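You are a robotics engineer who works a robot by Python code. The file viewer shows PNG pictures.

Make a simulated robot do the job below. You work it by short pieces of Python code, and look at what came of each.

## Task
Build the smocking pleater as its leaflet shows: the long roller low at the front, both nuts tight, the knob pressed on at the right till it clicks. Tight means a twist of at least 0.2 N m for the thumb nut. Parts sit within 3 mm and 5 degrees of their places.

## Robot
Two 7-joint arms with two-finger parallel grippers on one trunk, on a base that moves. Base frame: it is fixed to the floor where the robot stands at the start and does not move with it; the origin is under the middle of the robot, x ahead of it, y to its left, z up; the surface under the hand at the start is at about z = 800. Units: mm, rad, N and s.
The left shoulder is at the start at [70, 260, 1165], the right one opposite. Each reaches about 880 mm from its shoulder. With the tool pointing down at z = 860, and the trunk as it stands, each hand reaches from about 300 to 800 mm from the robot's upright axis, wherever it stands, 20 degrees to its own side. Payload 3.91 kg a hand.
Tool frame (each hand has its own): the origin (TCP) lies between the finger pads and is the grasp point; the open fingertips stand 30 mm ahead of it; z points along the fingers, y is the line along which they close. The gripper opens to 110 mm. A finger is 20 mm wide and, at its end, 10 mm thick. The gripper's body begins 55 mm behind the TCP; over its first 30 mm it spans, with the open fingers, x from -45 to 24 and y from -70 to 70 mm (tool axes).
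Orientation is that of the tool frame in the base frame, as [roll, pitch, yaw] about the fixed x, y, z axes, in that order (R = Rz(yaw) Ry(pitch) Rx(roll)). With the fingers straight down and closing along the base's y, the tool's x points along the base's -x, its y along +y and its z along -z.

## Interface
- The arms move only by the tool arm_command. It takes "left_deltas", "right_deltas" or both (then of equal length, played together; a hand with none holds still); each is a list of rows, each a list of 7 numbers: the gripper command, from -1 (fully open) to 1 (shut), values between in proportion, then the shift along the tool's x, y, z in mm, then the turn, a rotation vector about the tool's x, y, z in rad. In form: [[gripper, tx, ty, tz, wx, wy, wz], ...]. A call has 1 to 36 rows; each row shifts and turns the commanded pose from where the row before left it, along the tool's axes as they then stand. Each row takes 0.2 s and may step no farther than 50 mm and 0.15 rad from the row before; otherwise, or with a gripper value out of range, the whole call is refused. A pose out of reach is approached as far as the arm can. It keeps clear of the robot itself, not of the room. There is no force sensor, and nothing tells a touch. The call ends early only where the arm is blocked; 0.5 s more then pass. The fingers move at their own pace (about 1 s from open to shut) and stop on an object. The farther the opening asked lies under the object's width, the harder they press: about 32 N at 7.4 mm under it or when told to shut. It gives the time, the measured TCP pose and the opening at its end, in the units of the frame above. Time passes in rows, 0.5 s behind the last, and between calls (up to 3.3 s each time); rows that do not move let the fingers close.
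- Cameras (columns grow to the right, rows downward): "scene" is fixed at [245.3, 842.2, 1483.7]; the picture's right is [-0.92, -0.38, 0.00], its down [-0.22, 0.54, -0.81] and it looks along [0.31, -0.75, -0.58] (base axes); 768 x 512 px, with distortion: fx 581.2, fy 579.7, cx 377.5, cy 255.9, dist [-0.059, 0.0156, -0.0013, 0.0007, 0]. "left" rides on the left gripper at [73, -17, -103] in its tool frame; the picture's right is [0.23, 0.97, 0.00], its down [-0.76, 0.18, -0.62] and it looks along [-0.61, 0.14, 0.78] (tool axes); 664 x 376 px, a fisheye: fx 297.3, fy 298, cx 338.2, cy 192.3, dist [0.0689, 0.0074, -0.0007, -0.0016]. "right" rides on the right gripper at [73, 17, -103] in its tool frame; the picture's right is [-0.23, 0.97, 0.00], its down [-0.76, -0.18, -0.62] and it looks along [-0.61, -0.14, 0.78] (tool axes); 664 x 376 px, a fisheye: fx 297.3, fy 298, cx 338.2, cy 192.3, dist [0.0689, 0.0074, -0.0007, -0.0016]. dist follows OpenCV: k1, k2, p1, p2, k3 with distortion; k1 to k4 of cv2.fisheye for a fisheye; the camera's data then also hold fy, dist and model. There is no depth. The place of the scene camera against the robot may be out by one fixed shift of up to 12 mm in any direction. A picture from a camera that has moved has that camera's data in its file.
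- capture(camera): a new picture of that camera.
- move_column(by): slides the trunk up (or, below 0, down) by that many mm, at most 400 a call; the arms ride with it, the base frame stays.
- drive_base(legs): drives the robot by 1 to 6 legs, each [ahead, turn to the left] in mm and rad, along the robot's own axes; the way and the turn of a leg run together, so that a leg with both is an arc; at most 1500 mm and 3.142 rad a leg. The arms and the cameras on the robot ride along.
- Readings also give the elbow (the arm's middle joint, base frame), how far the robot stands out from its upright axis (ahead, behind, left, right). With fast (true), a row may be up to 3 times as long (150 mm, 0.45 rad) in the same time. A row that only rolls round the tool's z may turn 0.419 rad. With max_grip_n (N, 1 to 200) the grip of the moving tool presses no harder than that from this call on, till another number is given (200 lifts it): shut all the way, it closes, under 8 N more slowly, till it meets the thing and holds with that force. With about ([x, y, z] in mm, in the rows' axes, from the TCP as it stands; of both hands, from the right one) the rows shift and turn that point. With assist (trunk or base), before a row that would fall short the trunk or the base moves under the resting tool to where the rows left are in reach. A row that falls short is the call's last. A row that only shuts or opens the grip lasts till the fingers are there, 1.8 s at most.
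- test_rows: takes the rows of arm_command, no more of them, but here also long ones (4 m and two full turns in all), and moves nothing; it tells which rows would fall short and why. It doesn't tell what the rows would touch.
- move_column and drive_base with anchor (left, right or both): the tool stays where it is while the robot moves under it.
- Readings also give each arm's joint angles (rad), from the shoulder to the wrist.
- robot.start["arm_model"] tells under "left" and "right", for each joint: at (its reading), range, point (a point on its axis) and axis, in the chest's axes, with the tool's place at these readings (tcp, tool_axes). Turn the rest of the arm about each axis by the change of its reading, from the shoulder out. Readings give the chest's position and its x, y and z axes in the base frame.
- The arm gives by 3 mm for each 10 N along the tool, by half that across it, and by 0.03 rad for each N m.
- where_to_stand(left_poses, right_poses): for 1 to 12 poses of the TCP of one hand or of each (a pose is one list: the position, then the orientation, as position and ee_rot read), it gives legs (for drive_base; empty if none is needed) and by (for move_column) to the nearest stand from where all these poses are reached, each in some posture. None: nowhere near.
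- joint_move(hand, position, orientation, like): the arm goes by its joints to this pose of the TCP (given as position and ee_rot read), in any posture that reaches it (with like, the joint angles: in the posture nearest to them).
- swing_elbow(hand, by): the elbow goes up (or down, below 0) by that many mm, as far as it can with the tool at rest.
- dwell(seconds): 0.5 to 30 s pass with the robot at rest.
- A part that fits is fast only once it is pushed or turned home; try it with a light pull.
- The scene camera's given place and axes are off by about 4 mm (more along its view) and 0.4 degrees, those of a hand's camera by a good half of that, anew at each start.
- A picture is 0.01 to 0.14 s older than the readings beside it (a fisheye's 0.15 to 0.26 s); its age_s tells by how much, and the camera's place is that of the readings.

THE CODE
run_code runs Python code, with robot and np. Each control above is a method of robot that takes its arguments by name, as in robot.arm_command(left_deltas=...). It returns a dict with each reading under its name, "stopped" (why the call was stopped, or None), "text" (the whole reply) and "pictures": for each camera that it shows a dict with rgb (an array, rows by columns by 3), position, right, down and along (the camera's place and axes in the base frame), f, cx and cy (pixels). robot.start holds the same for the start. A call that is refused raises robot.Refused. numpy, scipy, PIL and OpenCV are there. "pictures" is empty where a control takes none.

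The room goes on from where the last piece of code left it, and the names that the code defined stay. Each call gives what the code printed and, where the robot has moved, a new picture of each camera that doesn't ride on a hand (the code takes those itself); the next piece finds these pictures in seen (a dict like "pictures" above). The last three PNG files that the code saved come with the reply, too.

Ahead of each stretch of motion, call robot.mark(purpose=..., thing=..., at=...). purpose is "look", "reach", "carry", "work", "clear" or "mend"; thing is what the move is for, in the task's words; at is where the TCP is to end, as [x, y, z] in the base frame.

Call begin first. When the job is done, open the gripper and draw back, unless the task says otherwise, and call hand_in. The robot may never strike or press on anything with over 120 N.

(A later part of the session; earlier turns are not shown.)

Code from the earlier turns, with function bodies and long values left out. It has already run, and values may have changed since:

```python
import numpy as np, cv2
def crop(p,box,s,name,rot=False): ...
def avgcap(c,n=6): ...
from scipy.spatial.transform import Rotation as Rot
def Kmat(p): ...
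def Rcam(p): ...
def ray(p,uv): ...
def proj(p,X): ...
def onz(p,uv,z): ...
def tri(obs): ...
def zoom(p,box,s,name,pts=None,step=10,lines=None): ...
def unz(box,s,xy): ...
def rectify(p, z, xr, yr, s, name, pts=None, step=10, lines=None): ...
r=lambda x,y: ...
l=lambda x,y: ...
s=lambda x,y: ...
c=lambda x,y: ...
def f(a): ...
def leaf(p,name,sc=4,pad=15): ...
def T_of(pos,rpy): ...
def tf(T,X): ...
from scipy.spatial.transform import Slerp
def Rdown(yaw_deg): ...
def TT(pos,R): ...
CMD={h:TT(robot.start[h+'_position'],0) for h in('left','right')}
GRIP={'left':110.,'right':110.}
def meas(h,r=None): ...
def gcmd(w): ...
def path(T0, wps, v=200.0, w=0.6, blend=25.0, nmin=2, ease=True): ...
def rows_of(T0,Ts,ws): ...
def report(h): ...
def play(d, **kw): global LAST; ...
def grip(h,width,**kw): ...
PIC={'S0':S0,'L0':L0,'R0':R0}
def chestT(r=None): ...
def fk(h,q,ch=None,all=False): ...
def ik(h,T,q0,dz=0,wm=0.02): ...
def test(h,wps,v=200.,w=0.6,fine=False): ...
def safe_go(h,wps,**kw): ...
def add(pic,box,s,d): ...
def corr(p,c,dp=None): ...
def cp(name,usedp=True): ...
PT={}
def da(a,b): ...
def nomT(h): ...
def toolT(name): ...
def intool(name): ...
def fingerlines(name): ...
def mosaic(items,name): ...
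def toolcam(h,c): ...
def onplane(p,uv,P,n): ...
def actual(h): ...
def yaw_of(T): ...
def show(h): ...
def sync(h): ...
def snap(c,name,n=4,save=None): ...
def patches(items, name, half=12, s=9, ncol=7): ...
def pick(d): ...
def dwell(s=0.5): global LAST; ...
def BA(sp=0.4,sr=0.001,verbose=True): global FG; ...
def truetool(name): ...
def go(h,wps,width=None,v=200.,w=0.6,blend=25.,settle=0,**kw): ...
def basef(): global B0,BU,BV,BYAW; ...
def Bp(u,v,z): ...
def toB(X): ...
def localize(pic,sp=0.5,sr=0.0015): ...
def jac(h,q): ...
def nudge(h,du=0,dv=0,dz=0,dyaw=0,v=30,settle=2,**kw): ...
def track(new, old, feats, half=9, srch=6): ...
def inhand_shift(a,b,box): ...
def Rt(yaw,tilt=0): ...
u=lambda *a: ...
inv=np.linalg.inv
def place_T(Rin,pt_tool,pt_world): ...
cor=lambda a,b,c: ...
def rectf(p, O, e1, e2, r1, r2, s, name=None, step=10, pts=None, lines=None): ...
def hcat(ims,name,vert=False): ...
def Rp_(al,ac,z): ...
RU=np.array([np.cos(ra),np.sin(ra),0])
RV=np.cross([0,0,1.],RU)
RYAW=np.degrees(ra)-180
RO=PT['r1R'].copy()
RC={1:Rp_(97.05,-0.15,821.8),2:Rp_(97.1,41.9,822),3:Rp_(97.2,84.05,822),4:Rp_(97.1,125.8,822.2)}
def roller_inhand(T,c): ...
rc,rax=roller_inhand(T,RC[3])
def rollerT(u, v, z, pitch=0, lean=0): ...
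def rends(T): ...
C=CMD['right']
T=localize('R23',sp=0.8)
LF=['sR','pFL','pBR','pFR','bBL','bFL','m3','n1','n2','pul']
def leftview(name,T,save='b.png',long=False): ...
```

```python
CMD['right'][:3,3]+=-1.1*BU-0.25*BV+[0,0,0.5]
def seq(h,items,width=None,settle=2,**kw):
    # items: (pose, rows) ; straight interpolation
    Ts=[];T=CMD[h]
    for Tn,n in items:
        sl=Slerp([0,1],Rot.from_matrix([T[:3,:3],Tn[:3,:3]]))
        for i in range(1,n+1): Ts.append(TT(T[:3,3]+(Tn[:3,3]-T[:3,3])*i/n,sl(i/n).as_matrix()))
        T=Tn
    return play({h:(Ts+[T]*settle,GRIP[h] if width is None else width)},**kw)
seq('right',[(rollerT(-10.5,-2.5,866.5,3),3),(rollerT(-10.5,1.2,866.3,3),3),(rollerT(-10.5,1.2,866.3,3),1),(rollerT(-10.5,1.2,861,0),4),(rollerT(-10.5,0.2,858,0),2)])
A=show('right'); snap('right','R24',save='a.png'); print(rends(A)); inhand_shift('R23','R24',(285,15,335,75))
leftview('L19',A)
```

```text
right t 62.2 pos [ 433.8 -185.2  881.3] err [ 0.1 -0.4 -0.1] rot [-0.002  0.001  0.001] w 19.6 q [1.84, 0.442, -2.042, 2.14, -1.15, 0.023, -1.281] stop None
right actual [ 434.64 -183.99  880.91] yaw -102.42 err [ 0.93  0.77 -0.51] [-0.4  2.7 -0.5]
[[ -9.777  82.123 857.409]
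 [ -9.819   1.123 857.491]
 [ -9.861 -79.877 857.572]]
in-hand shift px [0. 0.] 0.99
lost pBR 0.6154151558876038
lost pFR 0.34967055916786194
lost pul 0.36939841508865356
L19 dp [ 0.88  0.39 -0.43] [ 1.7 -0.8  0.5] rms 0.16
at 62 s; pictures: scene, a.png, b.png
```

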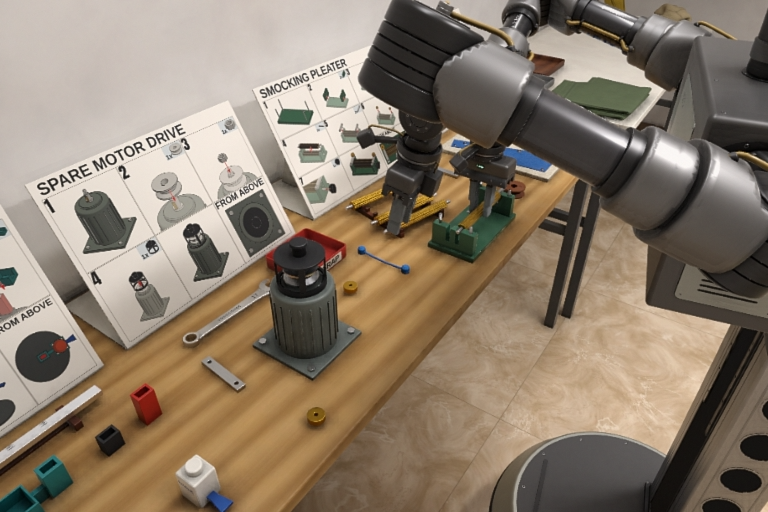

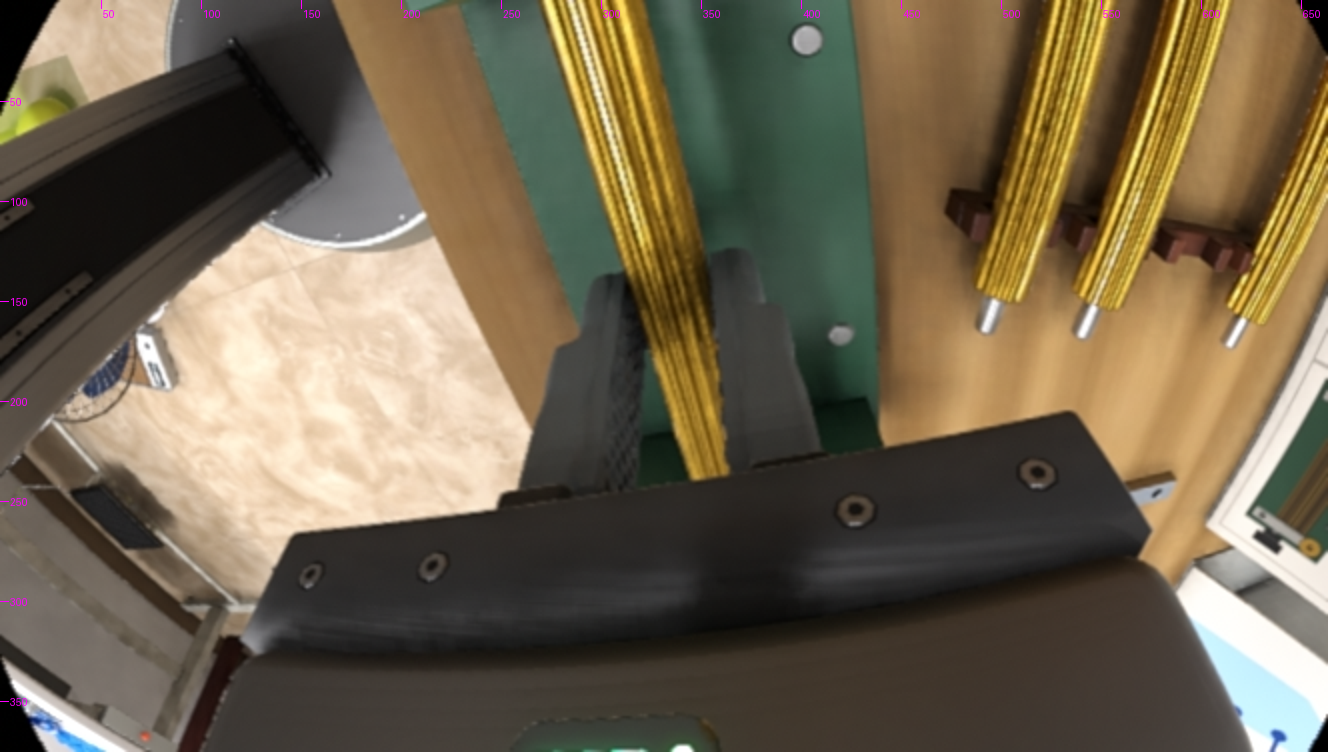

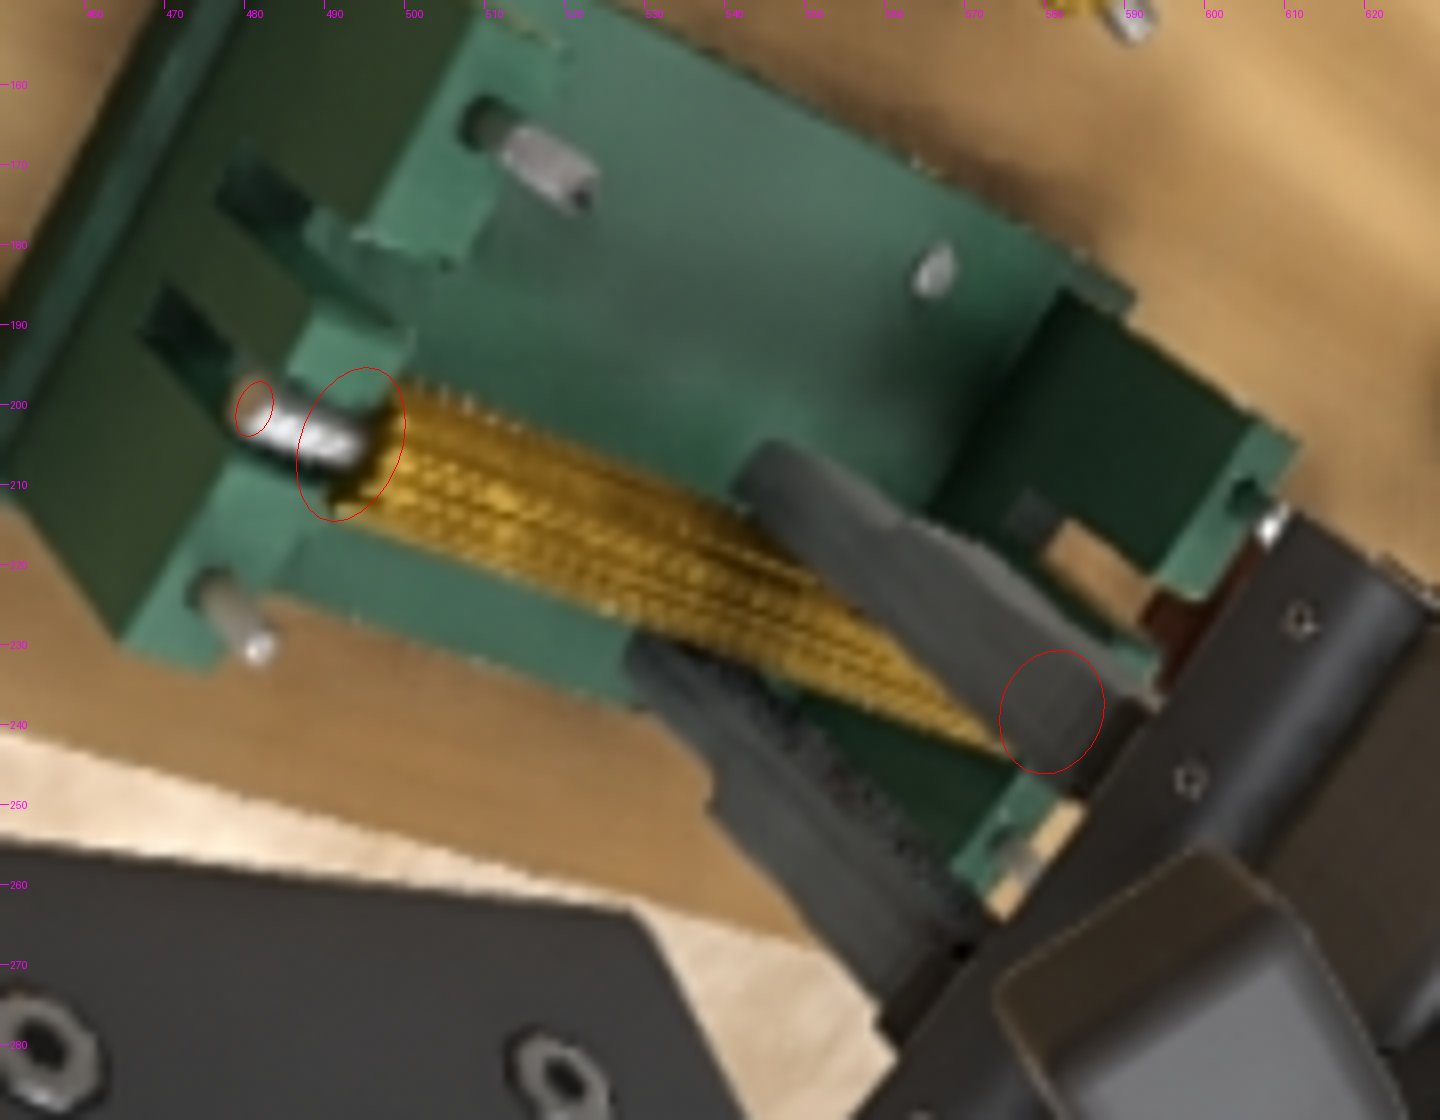

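```python
go('right',[rollerT(-10.5,-0.2,829.5,0)],v=35,settle=1)
A=show('right'); snap('right','R25',save='a.png'); print(rends(A)); inhand_shift('R23','R25',(285,15,335,75))
leftview('L19',A)
```

```text
right t 63.9 pos [ 435.1 -186.1  856.3] err [ 1.5 -1.   3.4] rot [-0.001 -0.005 -0.003] w 19.6 q [1.782, 0.435, -2.061, 2.112, -1.138, -0.038, -1.302] stop None
right actual [ 435.93 -183.88  855.16] yaw -102.42 err [2.3  1.26 2.24] [-3.3 -5.  -0.5]
[[ -8.347  82.474 831.564]
 [ -8.392   1.475 831.74 ]
 [ -8.436 -79.525 831.915]]
in-hand shift px [0. 0.] 0.98
lost pBR 0.3276060223579407
lost pFR 0.7032091617584229
lost pul 0.3186066150665283
L19 dp [ 1.06  0.16 -0.49] [ 1.6 -0.9  0.8] rms 0.14
at 64 s; pictures: scene, a.png, b.png
```

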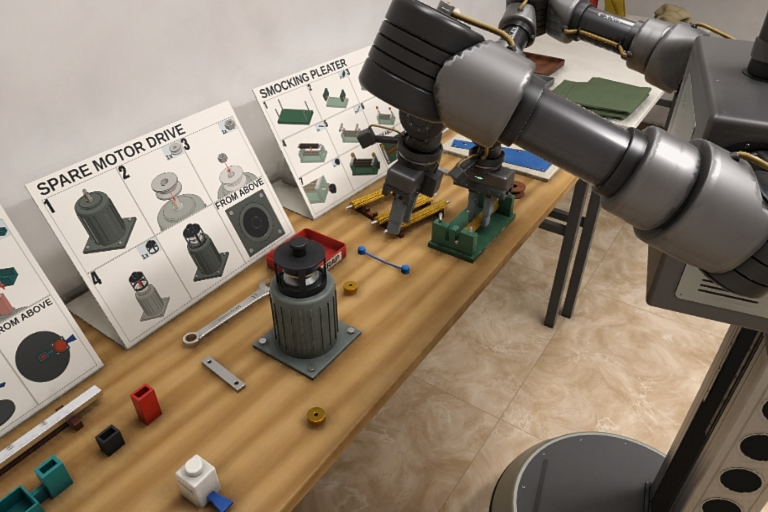

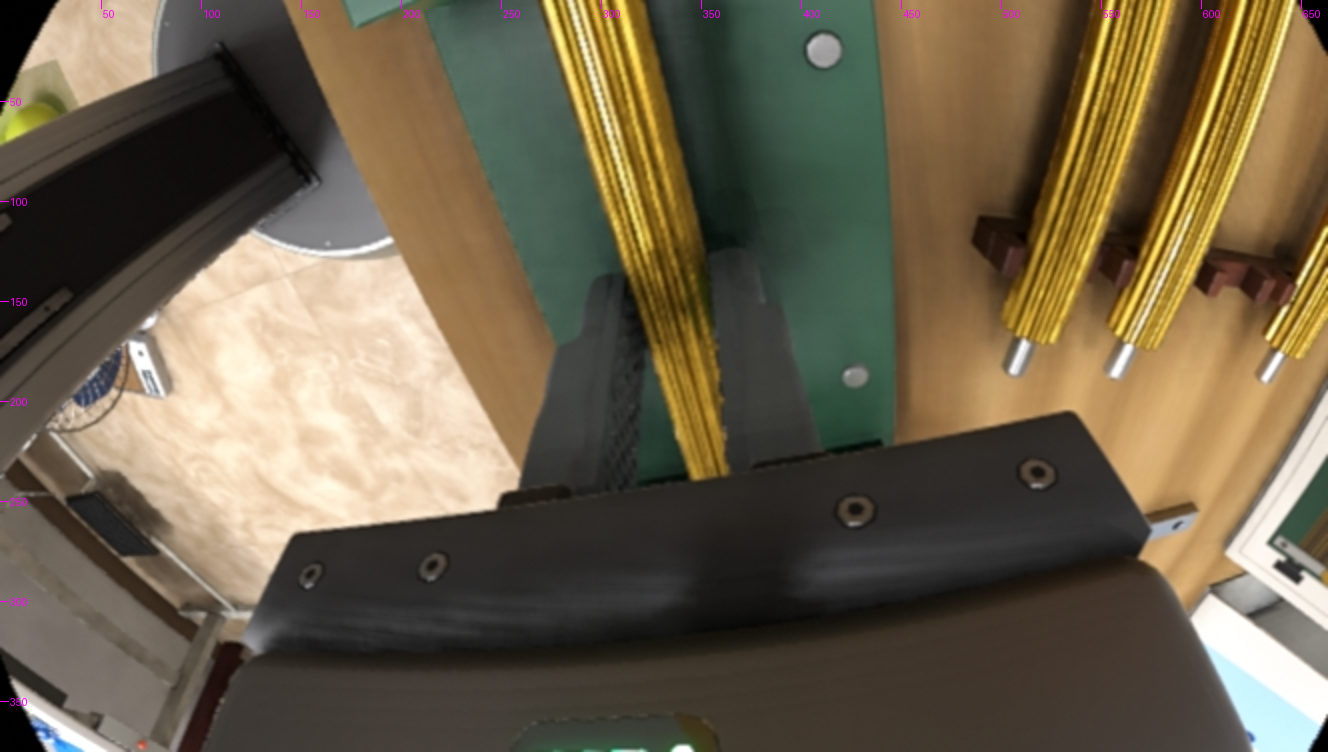

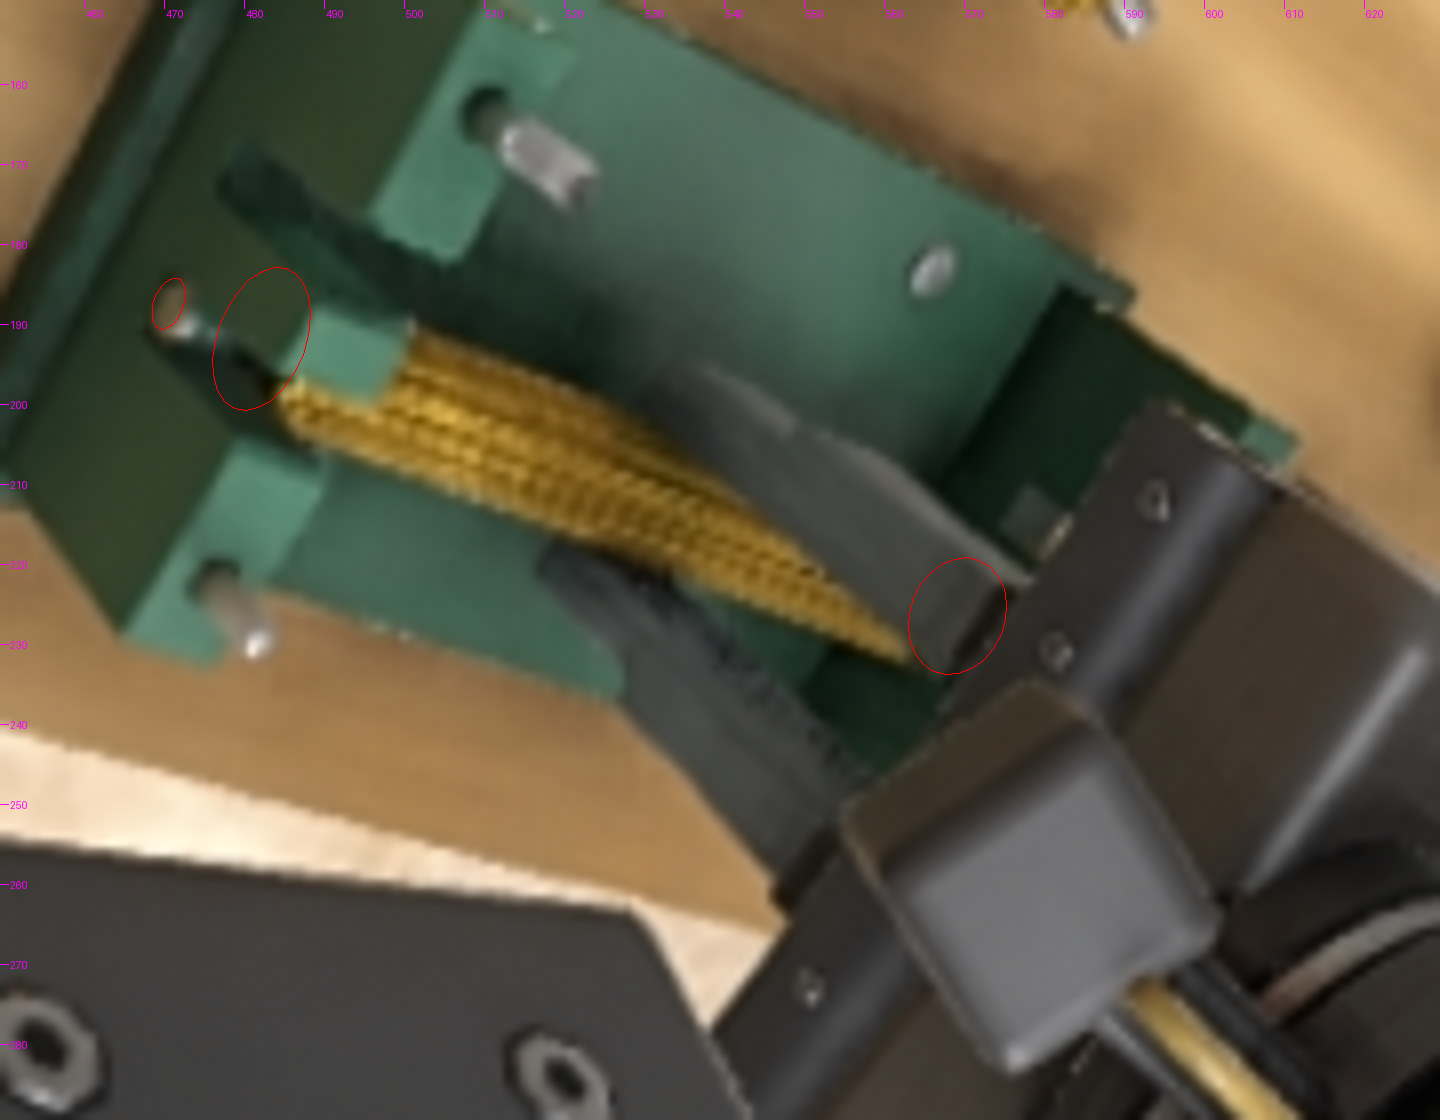

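```python
robot.mark(purpose='clear',thing='long roller',at=list(CMD['right'][:3,3]+[0,0,45]))
grip('right',29)
CMD['right'][:3,3]+=[1.0,0.4,0.5]
C=CMD['right']; g=RC[1]+[0,0,25.9]
robot.mark(purpose='reach',thing='lower back roller',at=list(g))
safe_go('right',[TT(C[:3,3]+[0,0,48],C[:3,:3]),TT(g+[0,0,50],RYAW),TT(g,RYAW)],v=140,blend=25,settle=2)
show('right'); snap('right','R26',save='a.png'); snap('left','L20'); zoom(PIC['L20'],(430,100,640,290),6,'b.png')
patches([('R26',k) for k in('sL','sR','bBL','bBR','bFL','pFL','pBL','r2L','e2L')],'c.png',half=14,s=8,ncol=5)
```

```text
right t 64.7 pos [ 433.1 -186.   852.8] err [-0.5 -0.9 -0.1] rot [-0.001 -0.005 -0.003] w 29.8 q [1.775, 0.435, -2.065, 2.114, -1.134, -0.045, -1.302] stop None
TEST every row is in reach
right t 67.4 pos [ 563.8 -170.8  846.3] err [ 1.1 -0.7 -1.4] rot [ 0.001  0.001 -0.001] w 29.8 q [1.73, 0.307, -2.073, 1.539, -1.121, 0.166, -1.442] stop None
right actual [ 563.61 -168.92  847.74] yaw -116.89 err [0.88 1.2  0.04] [ 1.9  1.1 -1. ]
at 67 s; pictures: scene, a.png, b.png, c.png
```

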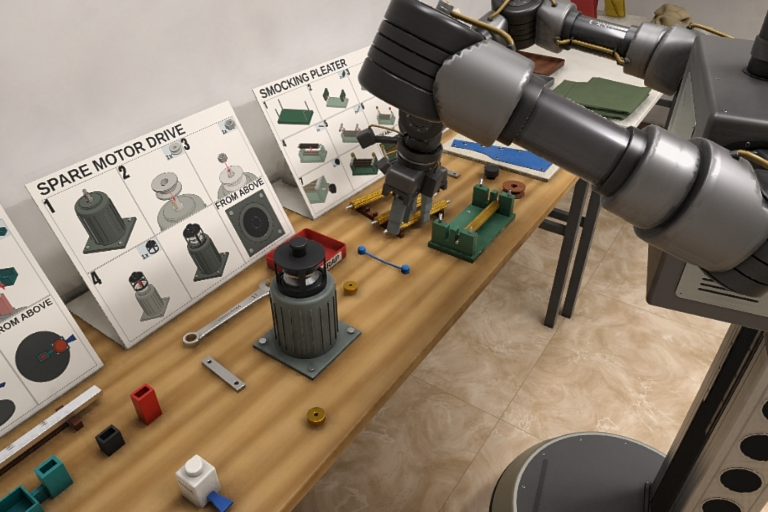

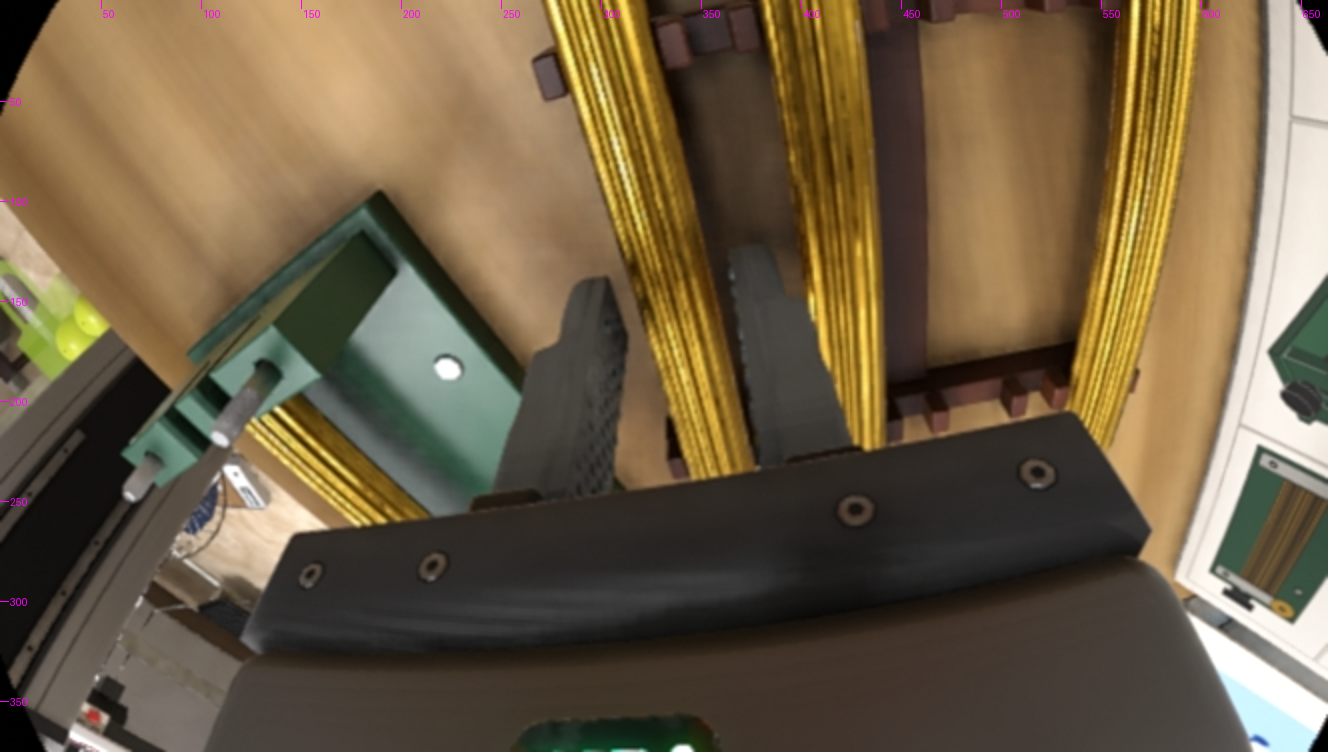

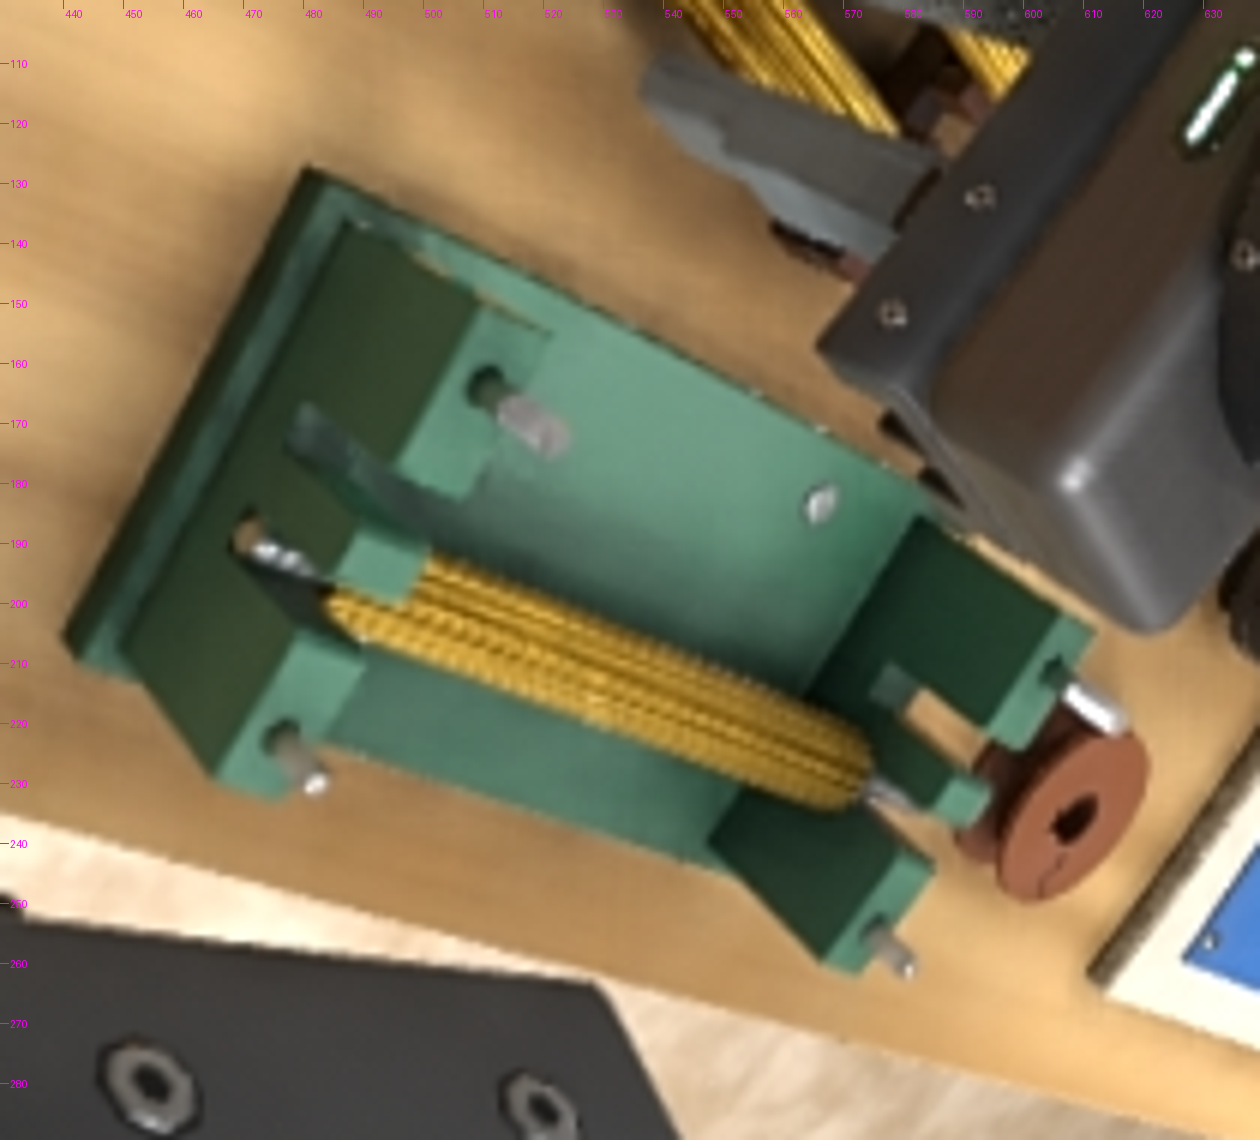

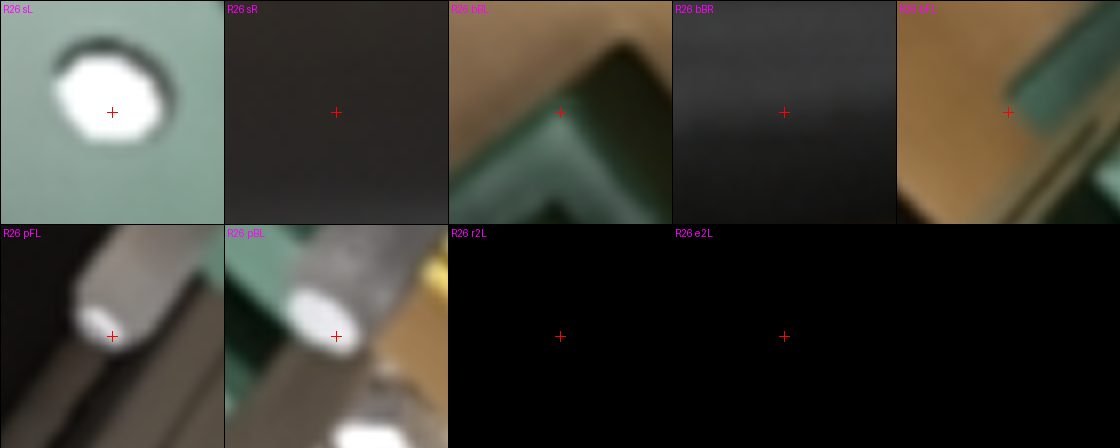

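```python
pick({('R26','sL'):(108,98),('R26','bBL'):(563,97),('R26','bFL'):(1003,101),('R26','pFL'):(100,327),('R26','pBL'):(324,321)})
T=localize('R26',sp=0.8); print(tf(inv(T),RC[1]))
if tf(inv(T),RC[1])[2]<27.3:
    grip('right',0); show('right'); snap('right','R27')
    track('R27','R26',['sL','bBL','bFL','pFL','pBL'],half=8); T=localize('R27',sp=0.8)
    rc,rax=roller_inhand(T,RC[1])
    hcat([rectf(cp('R20'),RO,RU,-RV,(140,180),(-25,90),8,step=5),rectf(cp('R22'),RO,RU,-RV,(140,180),(-25,90),8,step=5),rectf(cp('R27'),RO,RU,-RV,(140,180),(-25,90),8,step=5)],'b.png')
    X=rollerT(10.5,0,830.3,0,40); print(X, toB(tf(X,[[0,70,-55],[0,-70,-55],[73,17,-103],[0,20,30],[0,-20,30],[0,-10,30]])))
    C=CMD['right']
    test('right',[TT(C[:3,3]+[0,0,75],C[:3,:3]),rollerT(22,-2.5,905,2,36),rollerT(10.5,-2.5,874.5,3,40),rollerT(10.5,0,830,0,40)])
```

```text
R26 dp [-0.9  -0.78 -0.24] [0.2 0.2 0.7] rms 0.31
[-0.395  0.244 25.705]
right t 68.2 pos [ 564.  -170.8  846.2] err [ 1.3 -0.7 -1.5] rot [ 0.001  0.001 -0.001] w 19.5 q [1.73, 0.307, -2.073, 1.539, -1.119, 0.166, -1.442] stop None
right actual [ 563.8  -168.99  847.53] yaw -116.89 err [ 1.06  1.14 -0.17] [ 2.3  1.3 -1.1]
R27 dp [-1.09 -0.95 -0.2 ] [ 0.1 -0.   1. ] rms 0.4
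roller in tool [-0.185  0.088 25.527]
[[   0.215    0.748   -0.627  470.207]
 [   0.977   -0.164    0.139 -192.97 ]
 [   0.001   -0.643   -0.766  849.855]
 [   0.       0.       0.       1.   ]] [[115.885   0.059 846.992]
 [  8.639   0.059 936.982]
 [106.212  72.984 917.918]
 [ 22.946   0.192 814.018]
 [ -7.696   0.192 839.729]
 [ -0.036   0.192 833.302]]
TEST every row is in reach
at 68 s; pictures: scene, b.png
```

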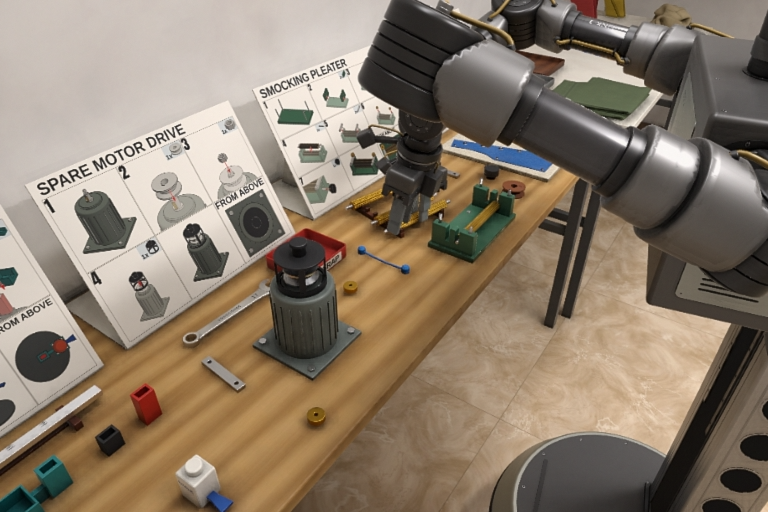

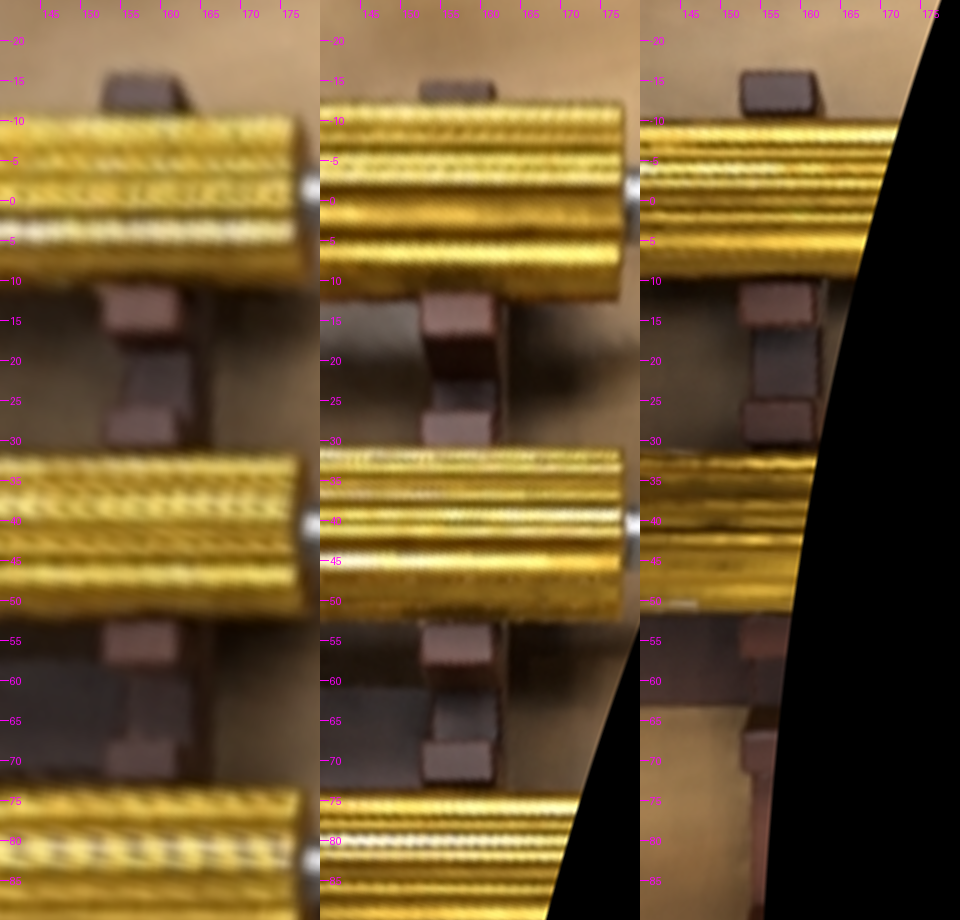

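```python
LEAN=41
robot.mark(purpose='carry',thing='lower back roller',at=list(rollerT(10.5,0,831,0,LEAN)[:3,3]))
C=CMD['right']
safe_go('right',[TT(C[:3,3]+[0,0,60],C[:3,:3]),rollerT(70,-2.5,905,1,22),rollerT(12,-2.5,903,2,LEAN-3),rollerT(10.5,-2.5,874.5,3,LEAN)],v=150,blend=25,settle=2)
A=show('right'); snap('right','R28',save='a.png'); print(rends(A)); inhand_shift('R27','R28',(285,15,335,75))
leftview('L21',A)
patches([('R28',k) for k in('sL','sR','bBL','bBR','bFL','pFL','pBL','r2R','r4R','kAB')],'c.png',half=14,s=8,ncol=5)
```

```text
TEST every row is in reach
right t 71.2 pos [ 468.7 -196.3  893.1] err [-1.5 -1.8 -0.6] rot [-0.004 -0.002  0.001] w 19.5 q [1.782, 0.251, -2.267, 1.384, -1.274, 0.99, -1.943] stop None
right actual [ 469.65 -194.69  892.18] yaw -102.62 err [-0.57 -0.19 -1.55] [-2.8 -1.2 -2.9]
[[ 10.258  78.077 868.488]
 [ 10.014  -2.801 872.925]
 [  9.77  -83.679 877.361]]
in-hand shift px [-8.25 10.  ] 0.54
lost pBR 0.2633357048034668
lost pul 0.624563455581665
L21 dp [ 0.52  0.4  -0.31] [ 1.6 -1.2  0.4] rms 0.18
at 71 s; pictures: scene, a.png, b.png, c.png
```

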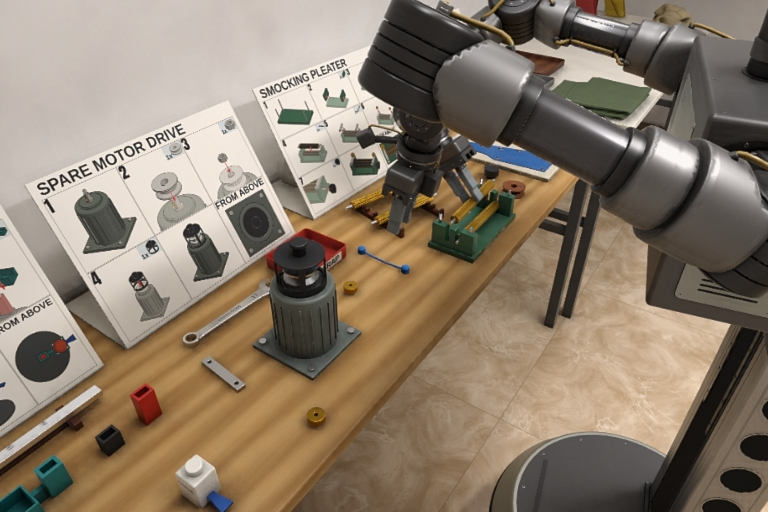

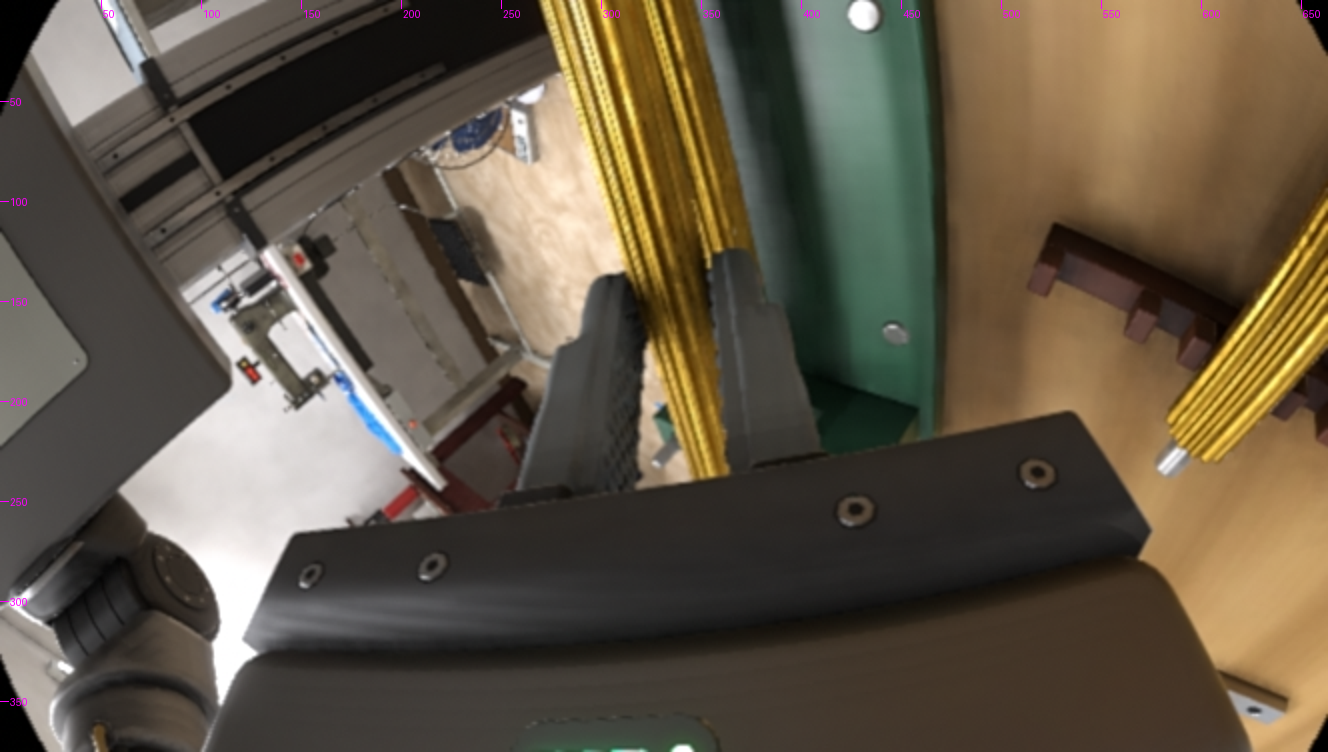

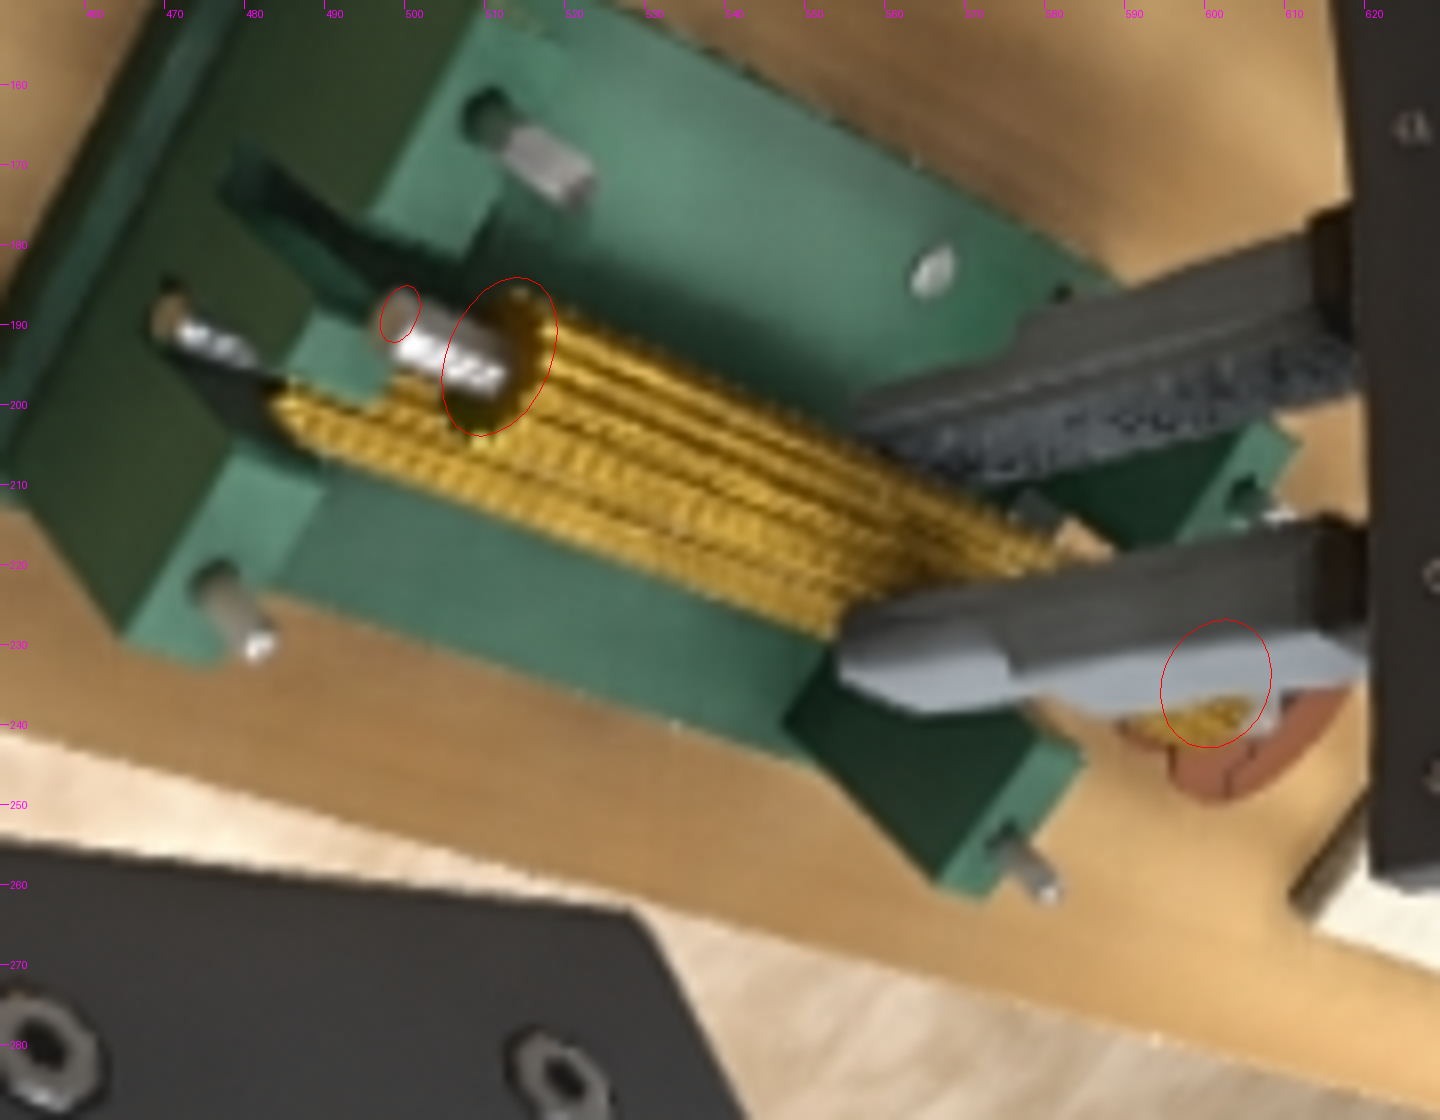

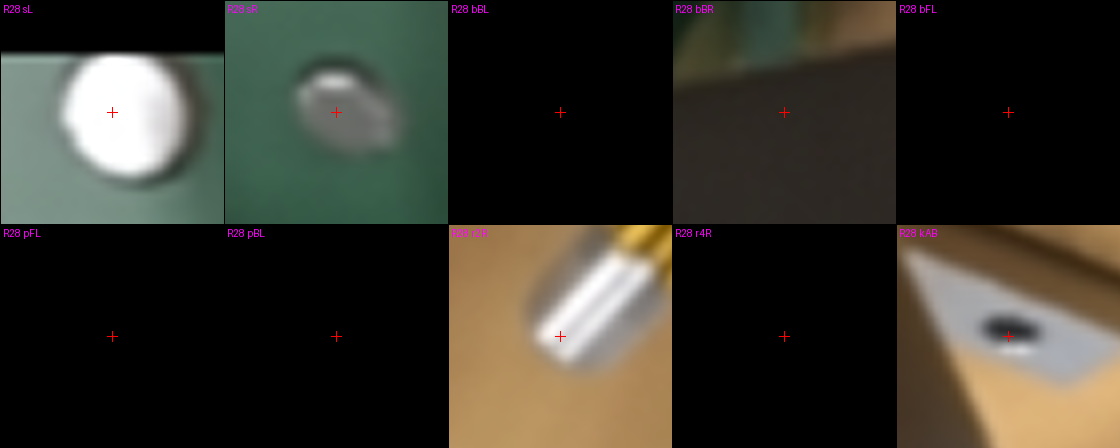

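```python
pick({('R28','sL'):(124,114),('R28','sR'):(346,117),('R28','r2R'):(566,335),('R28','kAB'):(1012,337)})
T=localize('R28',sp=0.8); e=rends(T)[1]-rends(CMD['right'])[1]; print(rends(T),e)
def insert(u,lean,e):
    CMD['right'][:3,3]+=0.8*(e[0]*BU+e[1]*BV+np.array([0,0,e[2]]))
    seq('right',[(rollerT(u,-2.5,866.5,3,lean),3),(rollerT(u,1.0,866.3,3,lean),3),(rollerT(u,1.0,866.3,3,lean),1),(rollerT(u,1.0,861,0,lean),4),(rollerT(u,0,858,0,lean),2)],settle=1)
    A=show('right'); print(rends(A)); return A
if np.abs(e).max()<2.5:
    A=insert(10.5,LEAN,e); snap('right','R29',save='a.png'); leftview('L22',A)
```

```text
R28 dp [-0.43  0.33  0.42] [ 0.4  0.2 -0.3] rms 0.21
[[  9.739  78.363 868.938]
 [  9.476  -2.516 873.347]
 [  9.213 -83.396 877.757]] [-1.024 -0.016 -1.153]
right t 74.3 pos [ 472.3 -194.   877.4] err [ 1.8 -1.   0.1] rot [ 0.001  0.003 -0.001] w 19.5 q [1.747, 0.265, -2.264, 1.36, -1.234, 0.983, -1.97] stop None
right actual [ 472.97 -193.23  876.5 ] yaw -102.46 err [ 2.43 -0.19 -0.77] [ 1.7  2.8 -0.3]
[[ 12.884  81.362 857.373]
 [ 12.858   0.362 857.283]
 [ 12.832 -80.638 857.192]]
lost sR 0.7428258657455444
lost pBR 0.23213094472885132
lost pul 0.7987282872200012
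L22 dp [ 0.69  0.23 -0.47] [ 1.8 -1.4  0.1] rms 0.21
at 74 s; pictures: scene, a.png, b.png
```

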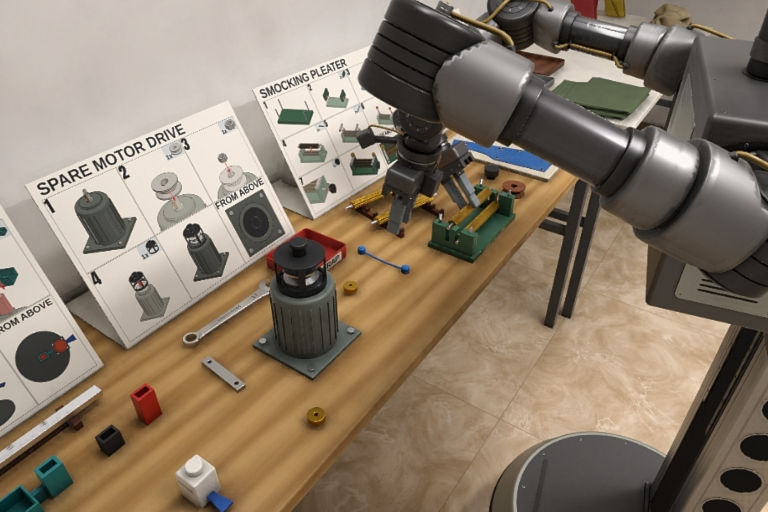

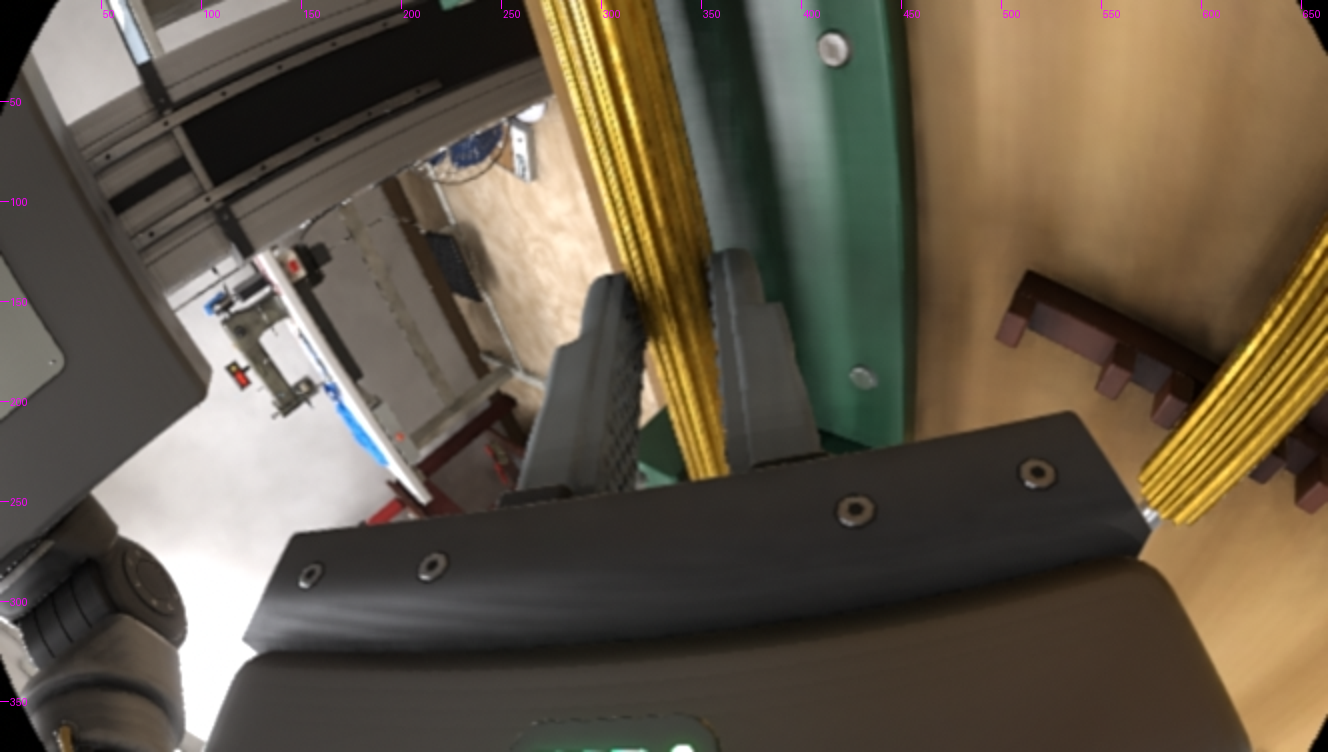

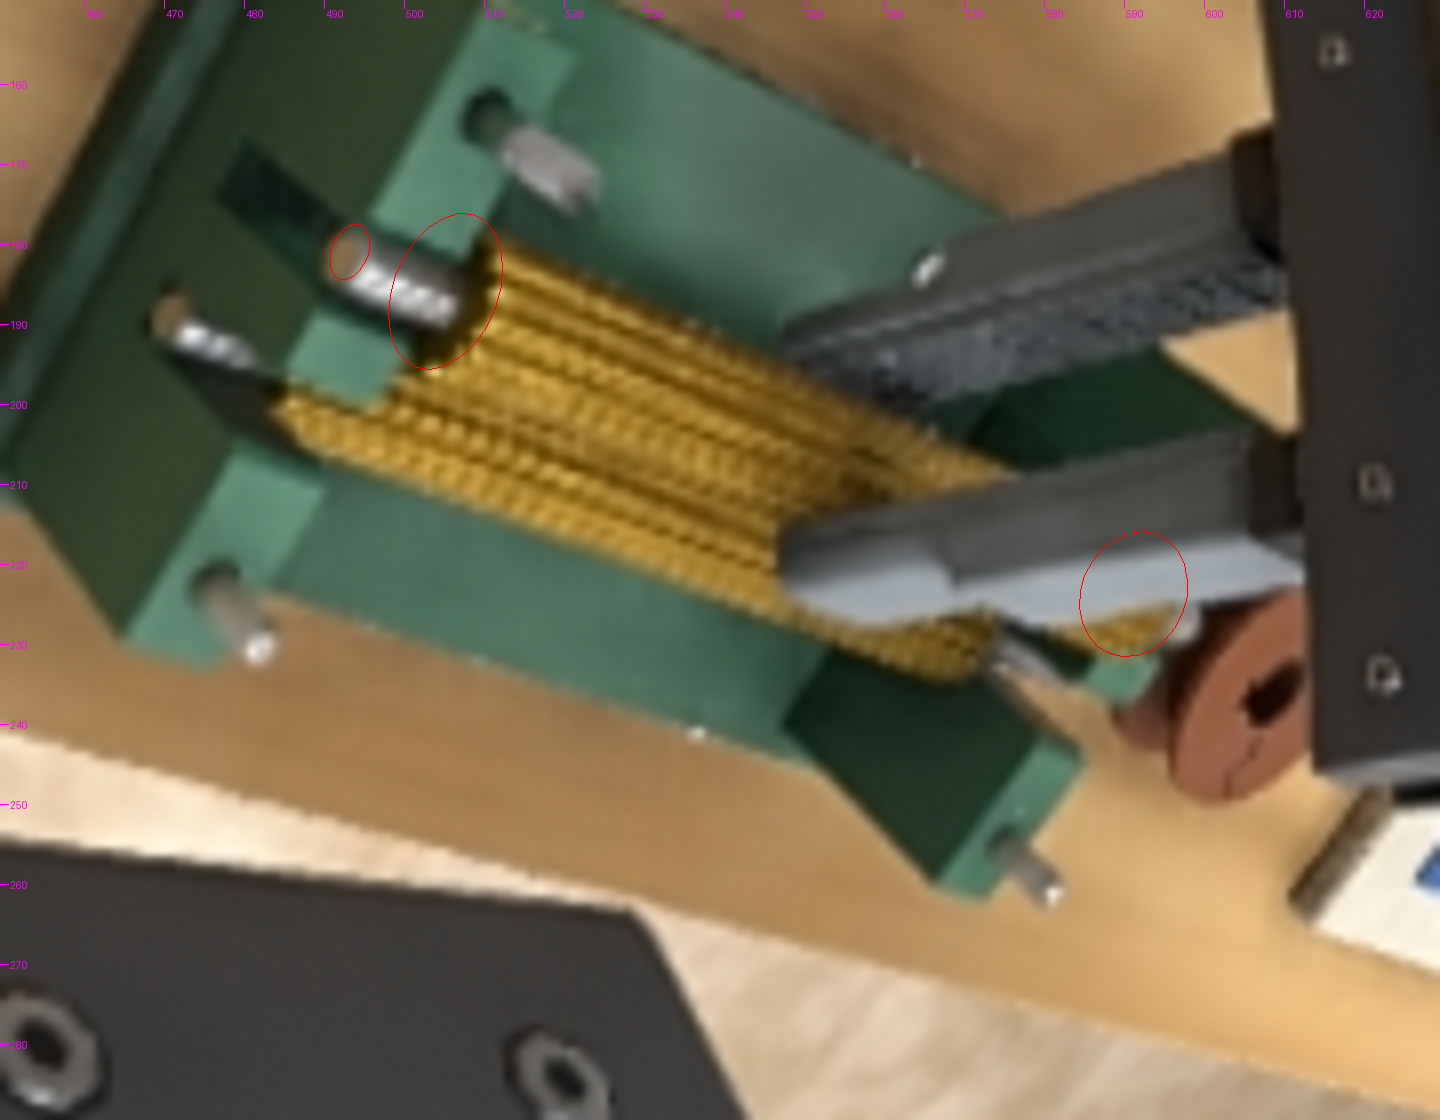

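```python
CMD['right'][:3,3]+=1.3*BU
go('right',[rollerT(10.5,0,855,0,LEAN),rollerT(10.5,0,831.6,0,LEAN)],v=35,blend=0,settle=1)
A=show('right'); snap('right','R30',save='a.png'); print(rends(A)); leftview('L23',A)
```

```text
right t 75.8 pos [ 470.8 -194.9  851.3] err [ 0.3 -1.9  0.4] rot [ 0.001  0.003 -0.001] w 19.5 q [1.696, 0.255, -2.276, 1.325, -1.206, 0.96, -1.974] stop None
right actual [ 471.5  -192.14  852.3 ] yaw -102.52 err [0.96 0.9  1.44] [ 0.2  3.  -1.3]
[[ 11.296  82.098 833.051]
 [ 11.19    1.098 833.089]
 [ 11.083 -79.902 833.127]]
lost sR 0.5320904850959778
lost pBR 0.1292107254266739
lost pul 0.48471182584762573
L23 dp [ 0.72  0.26 -0.49] [ 1.5 -1.3  0.3] rms 0.22
at 76 s; pictures: scene, a.png, b.png
```

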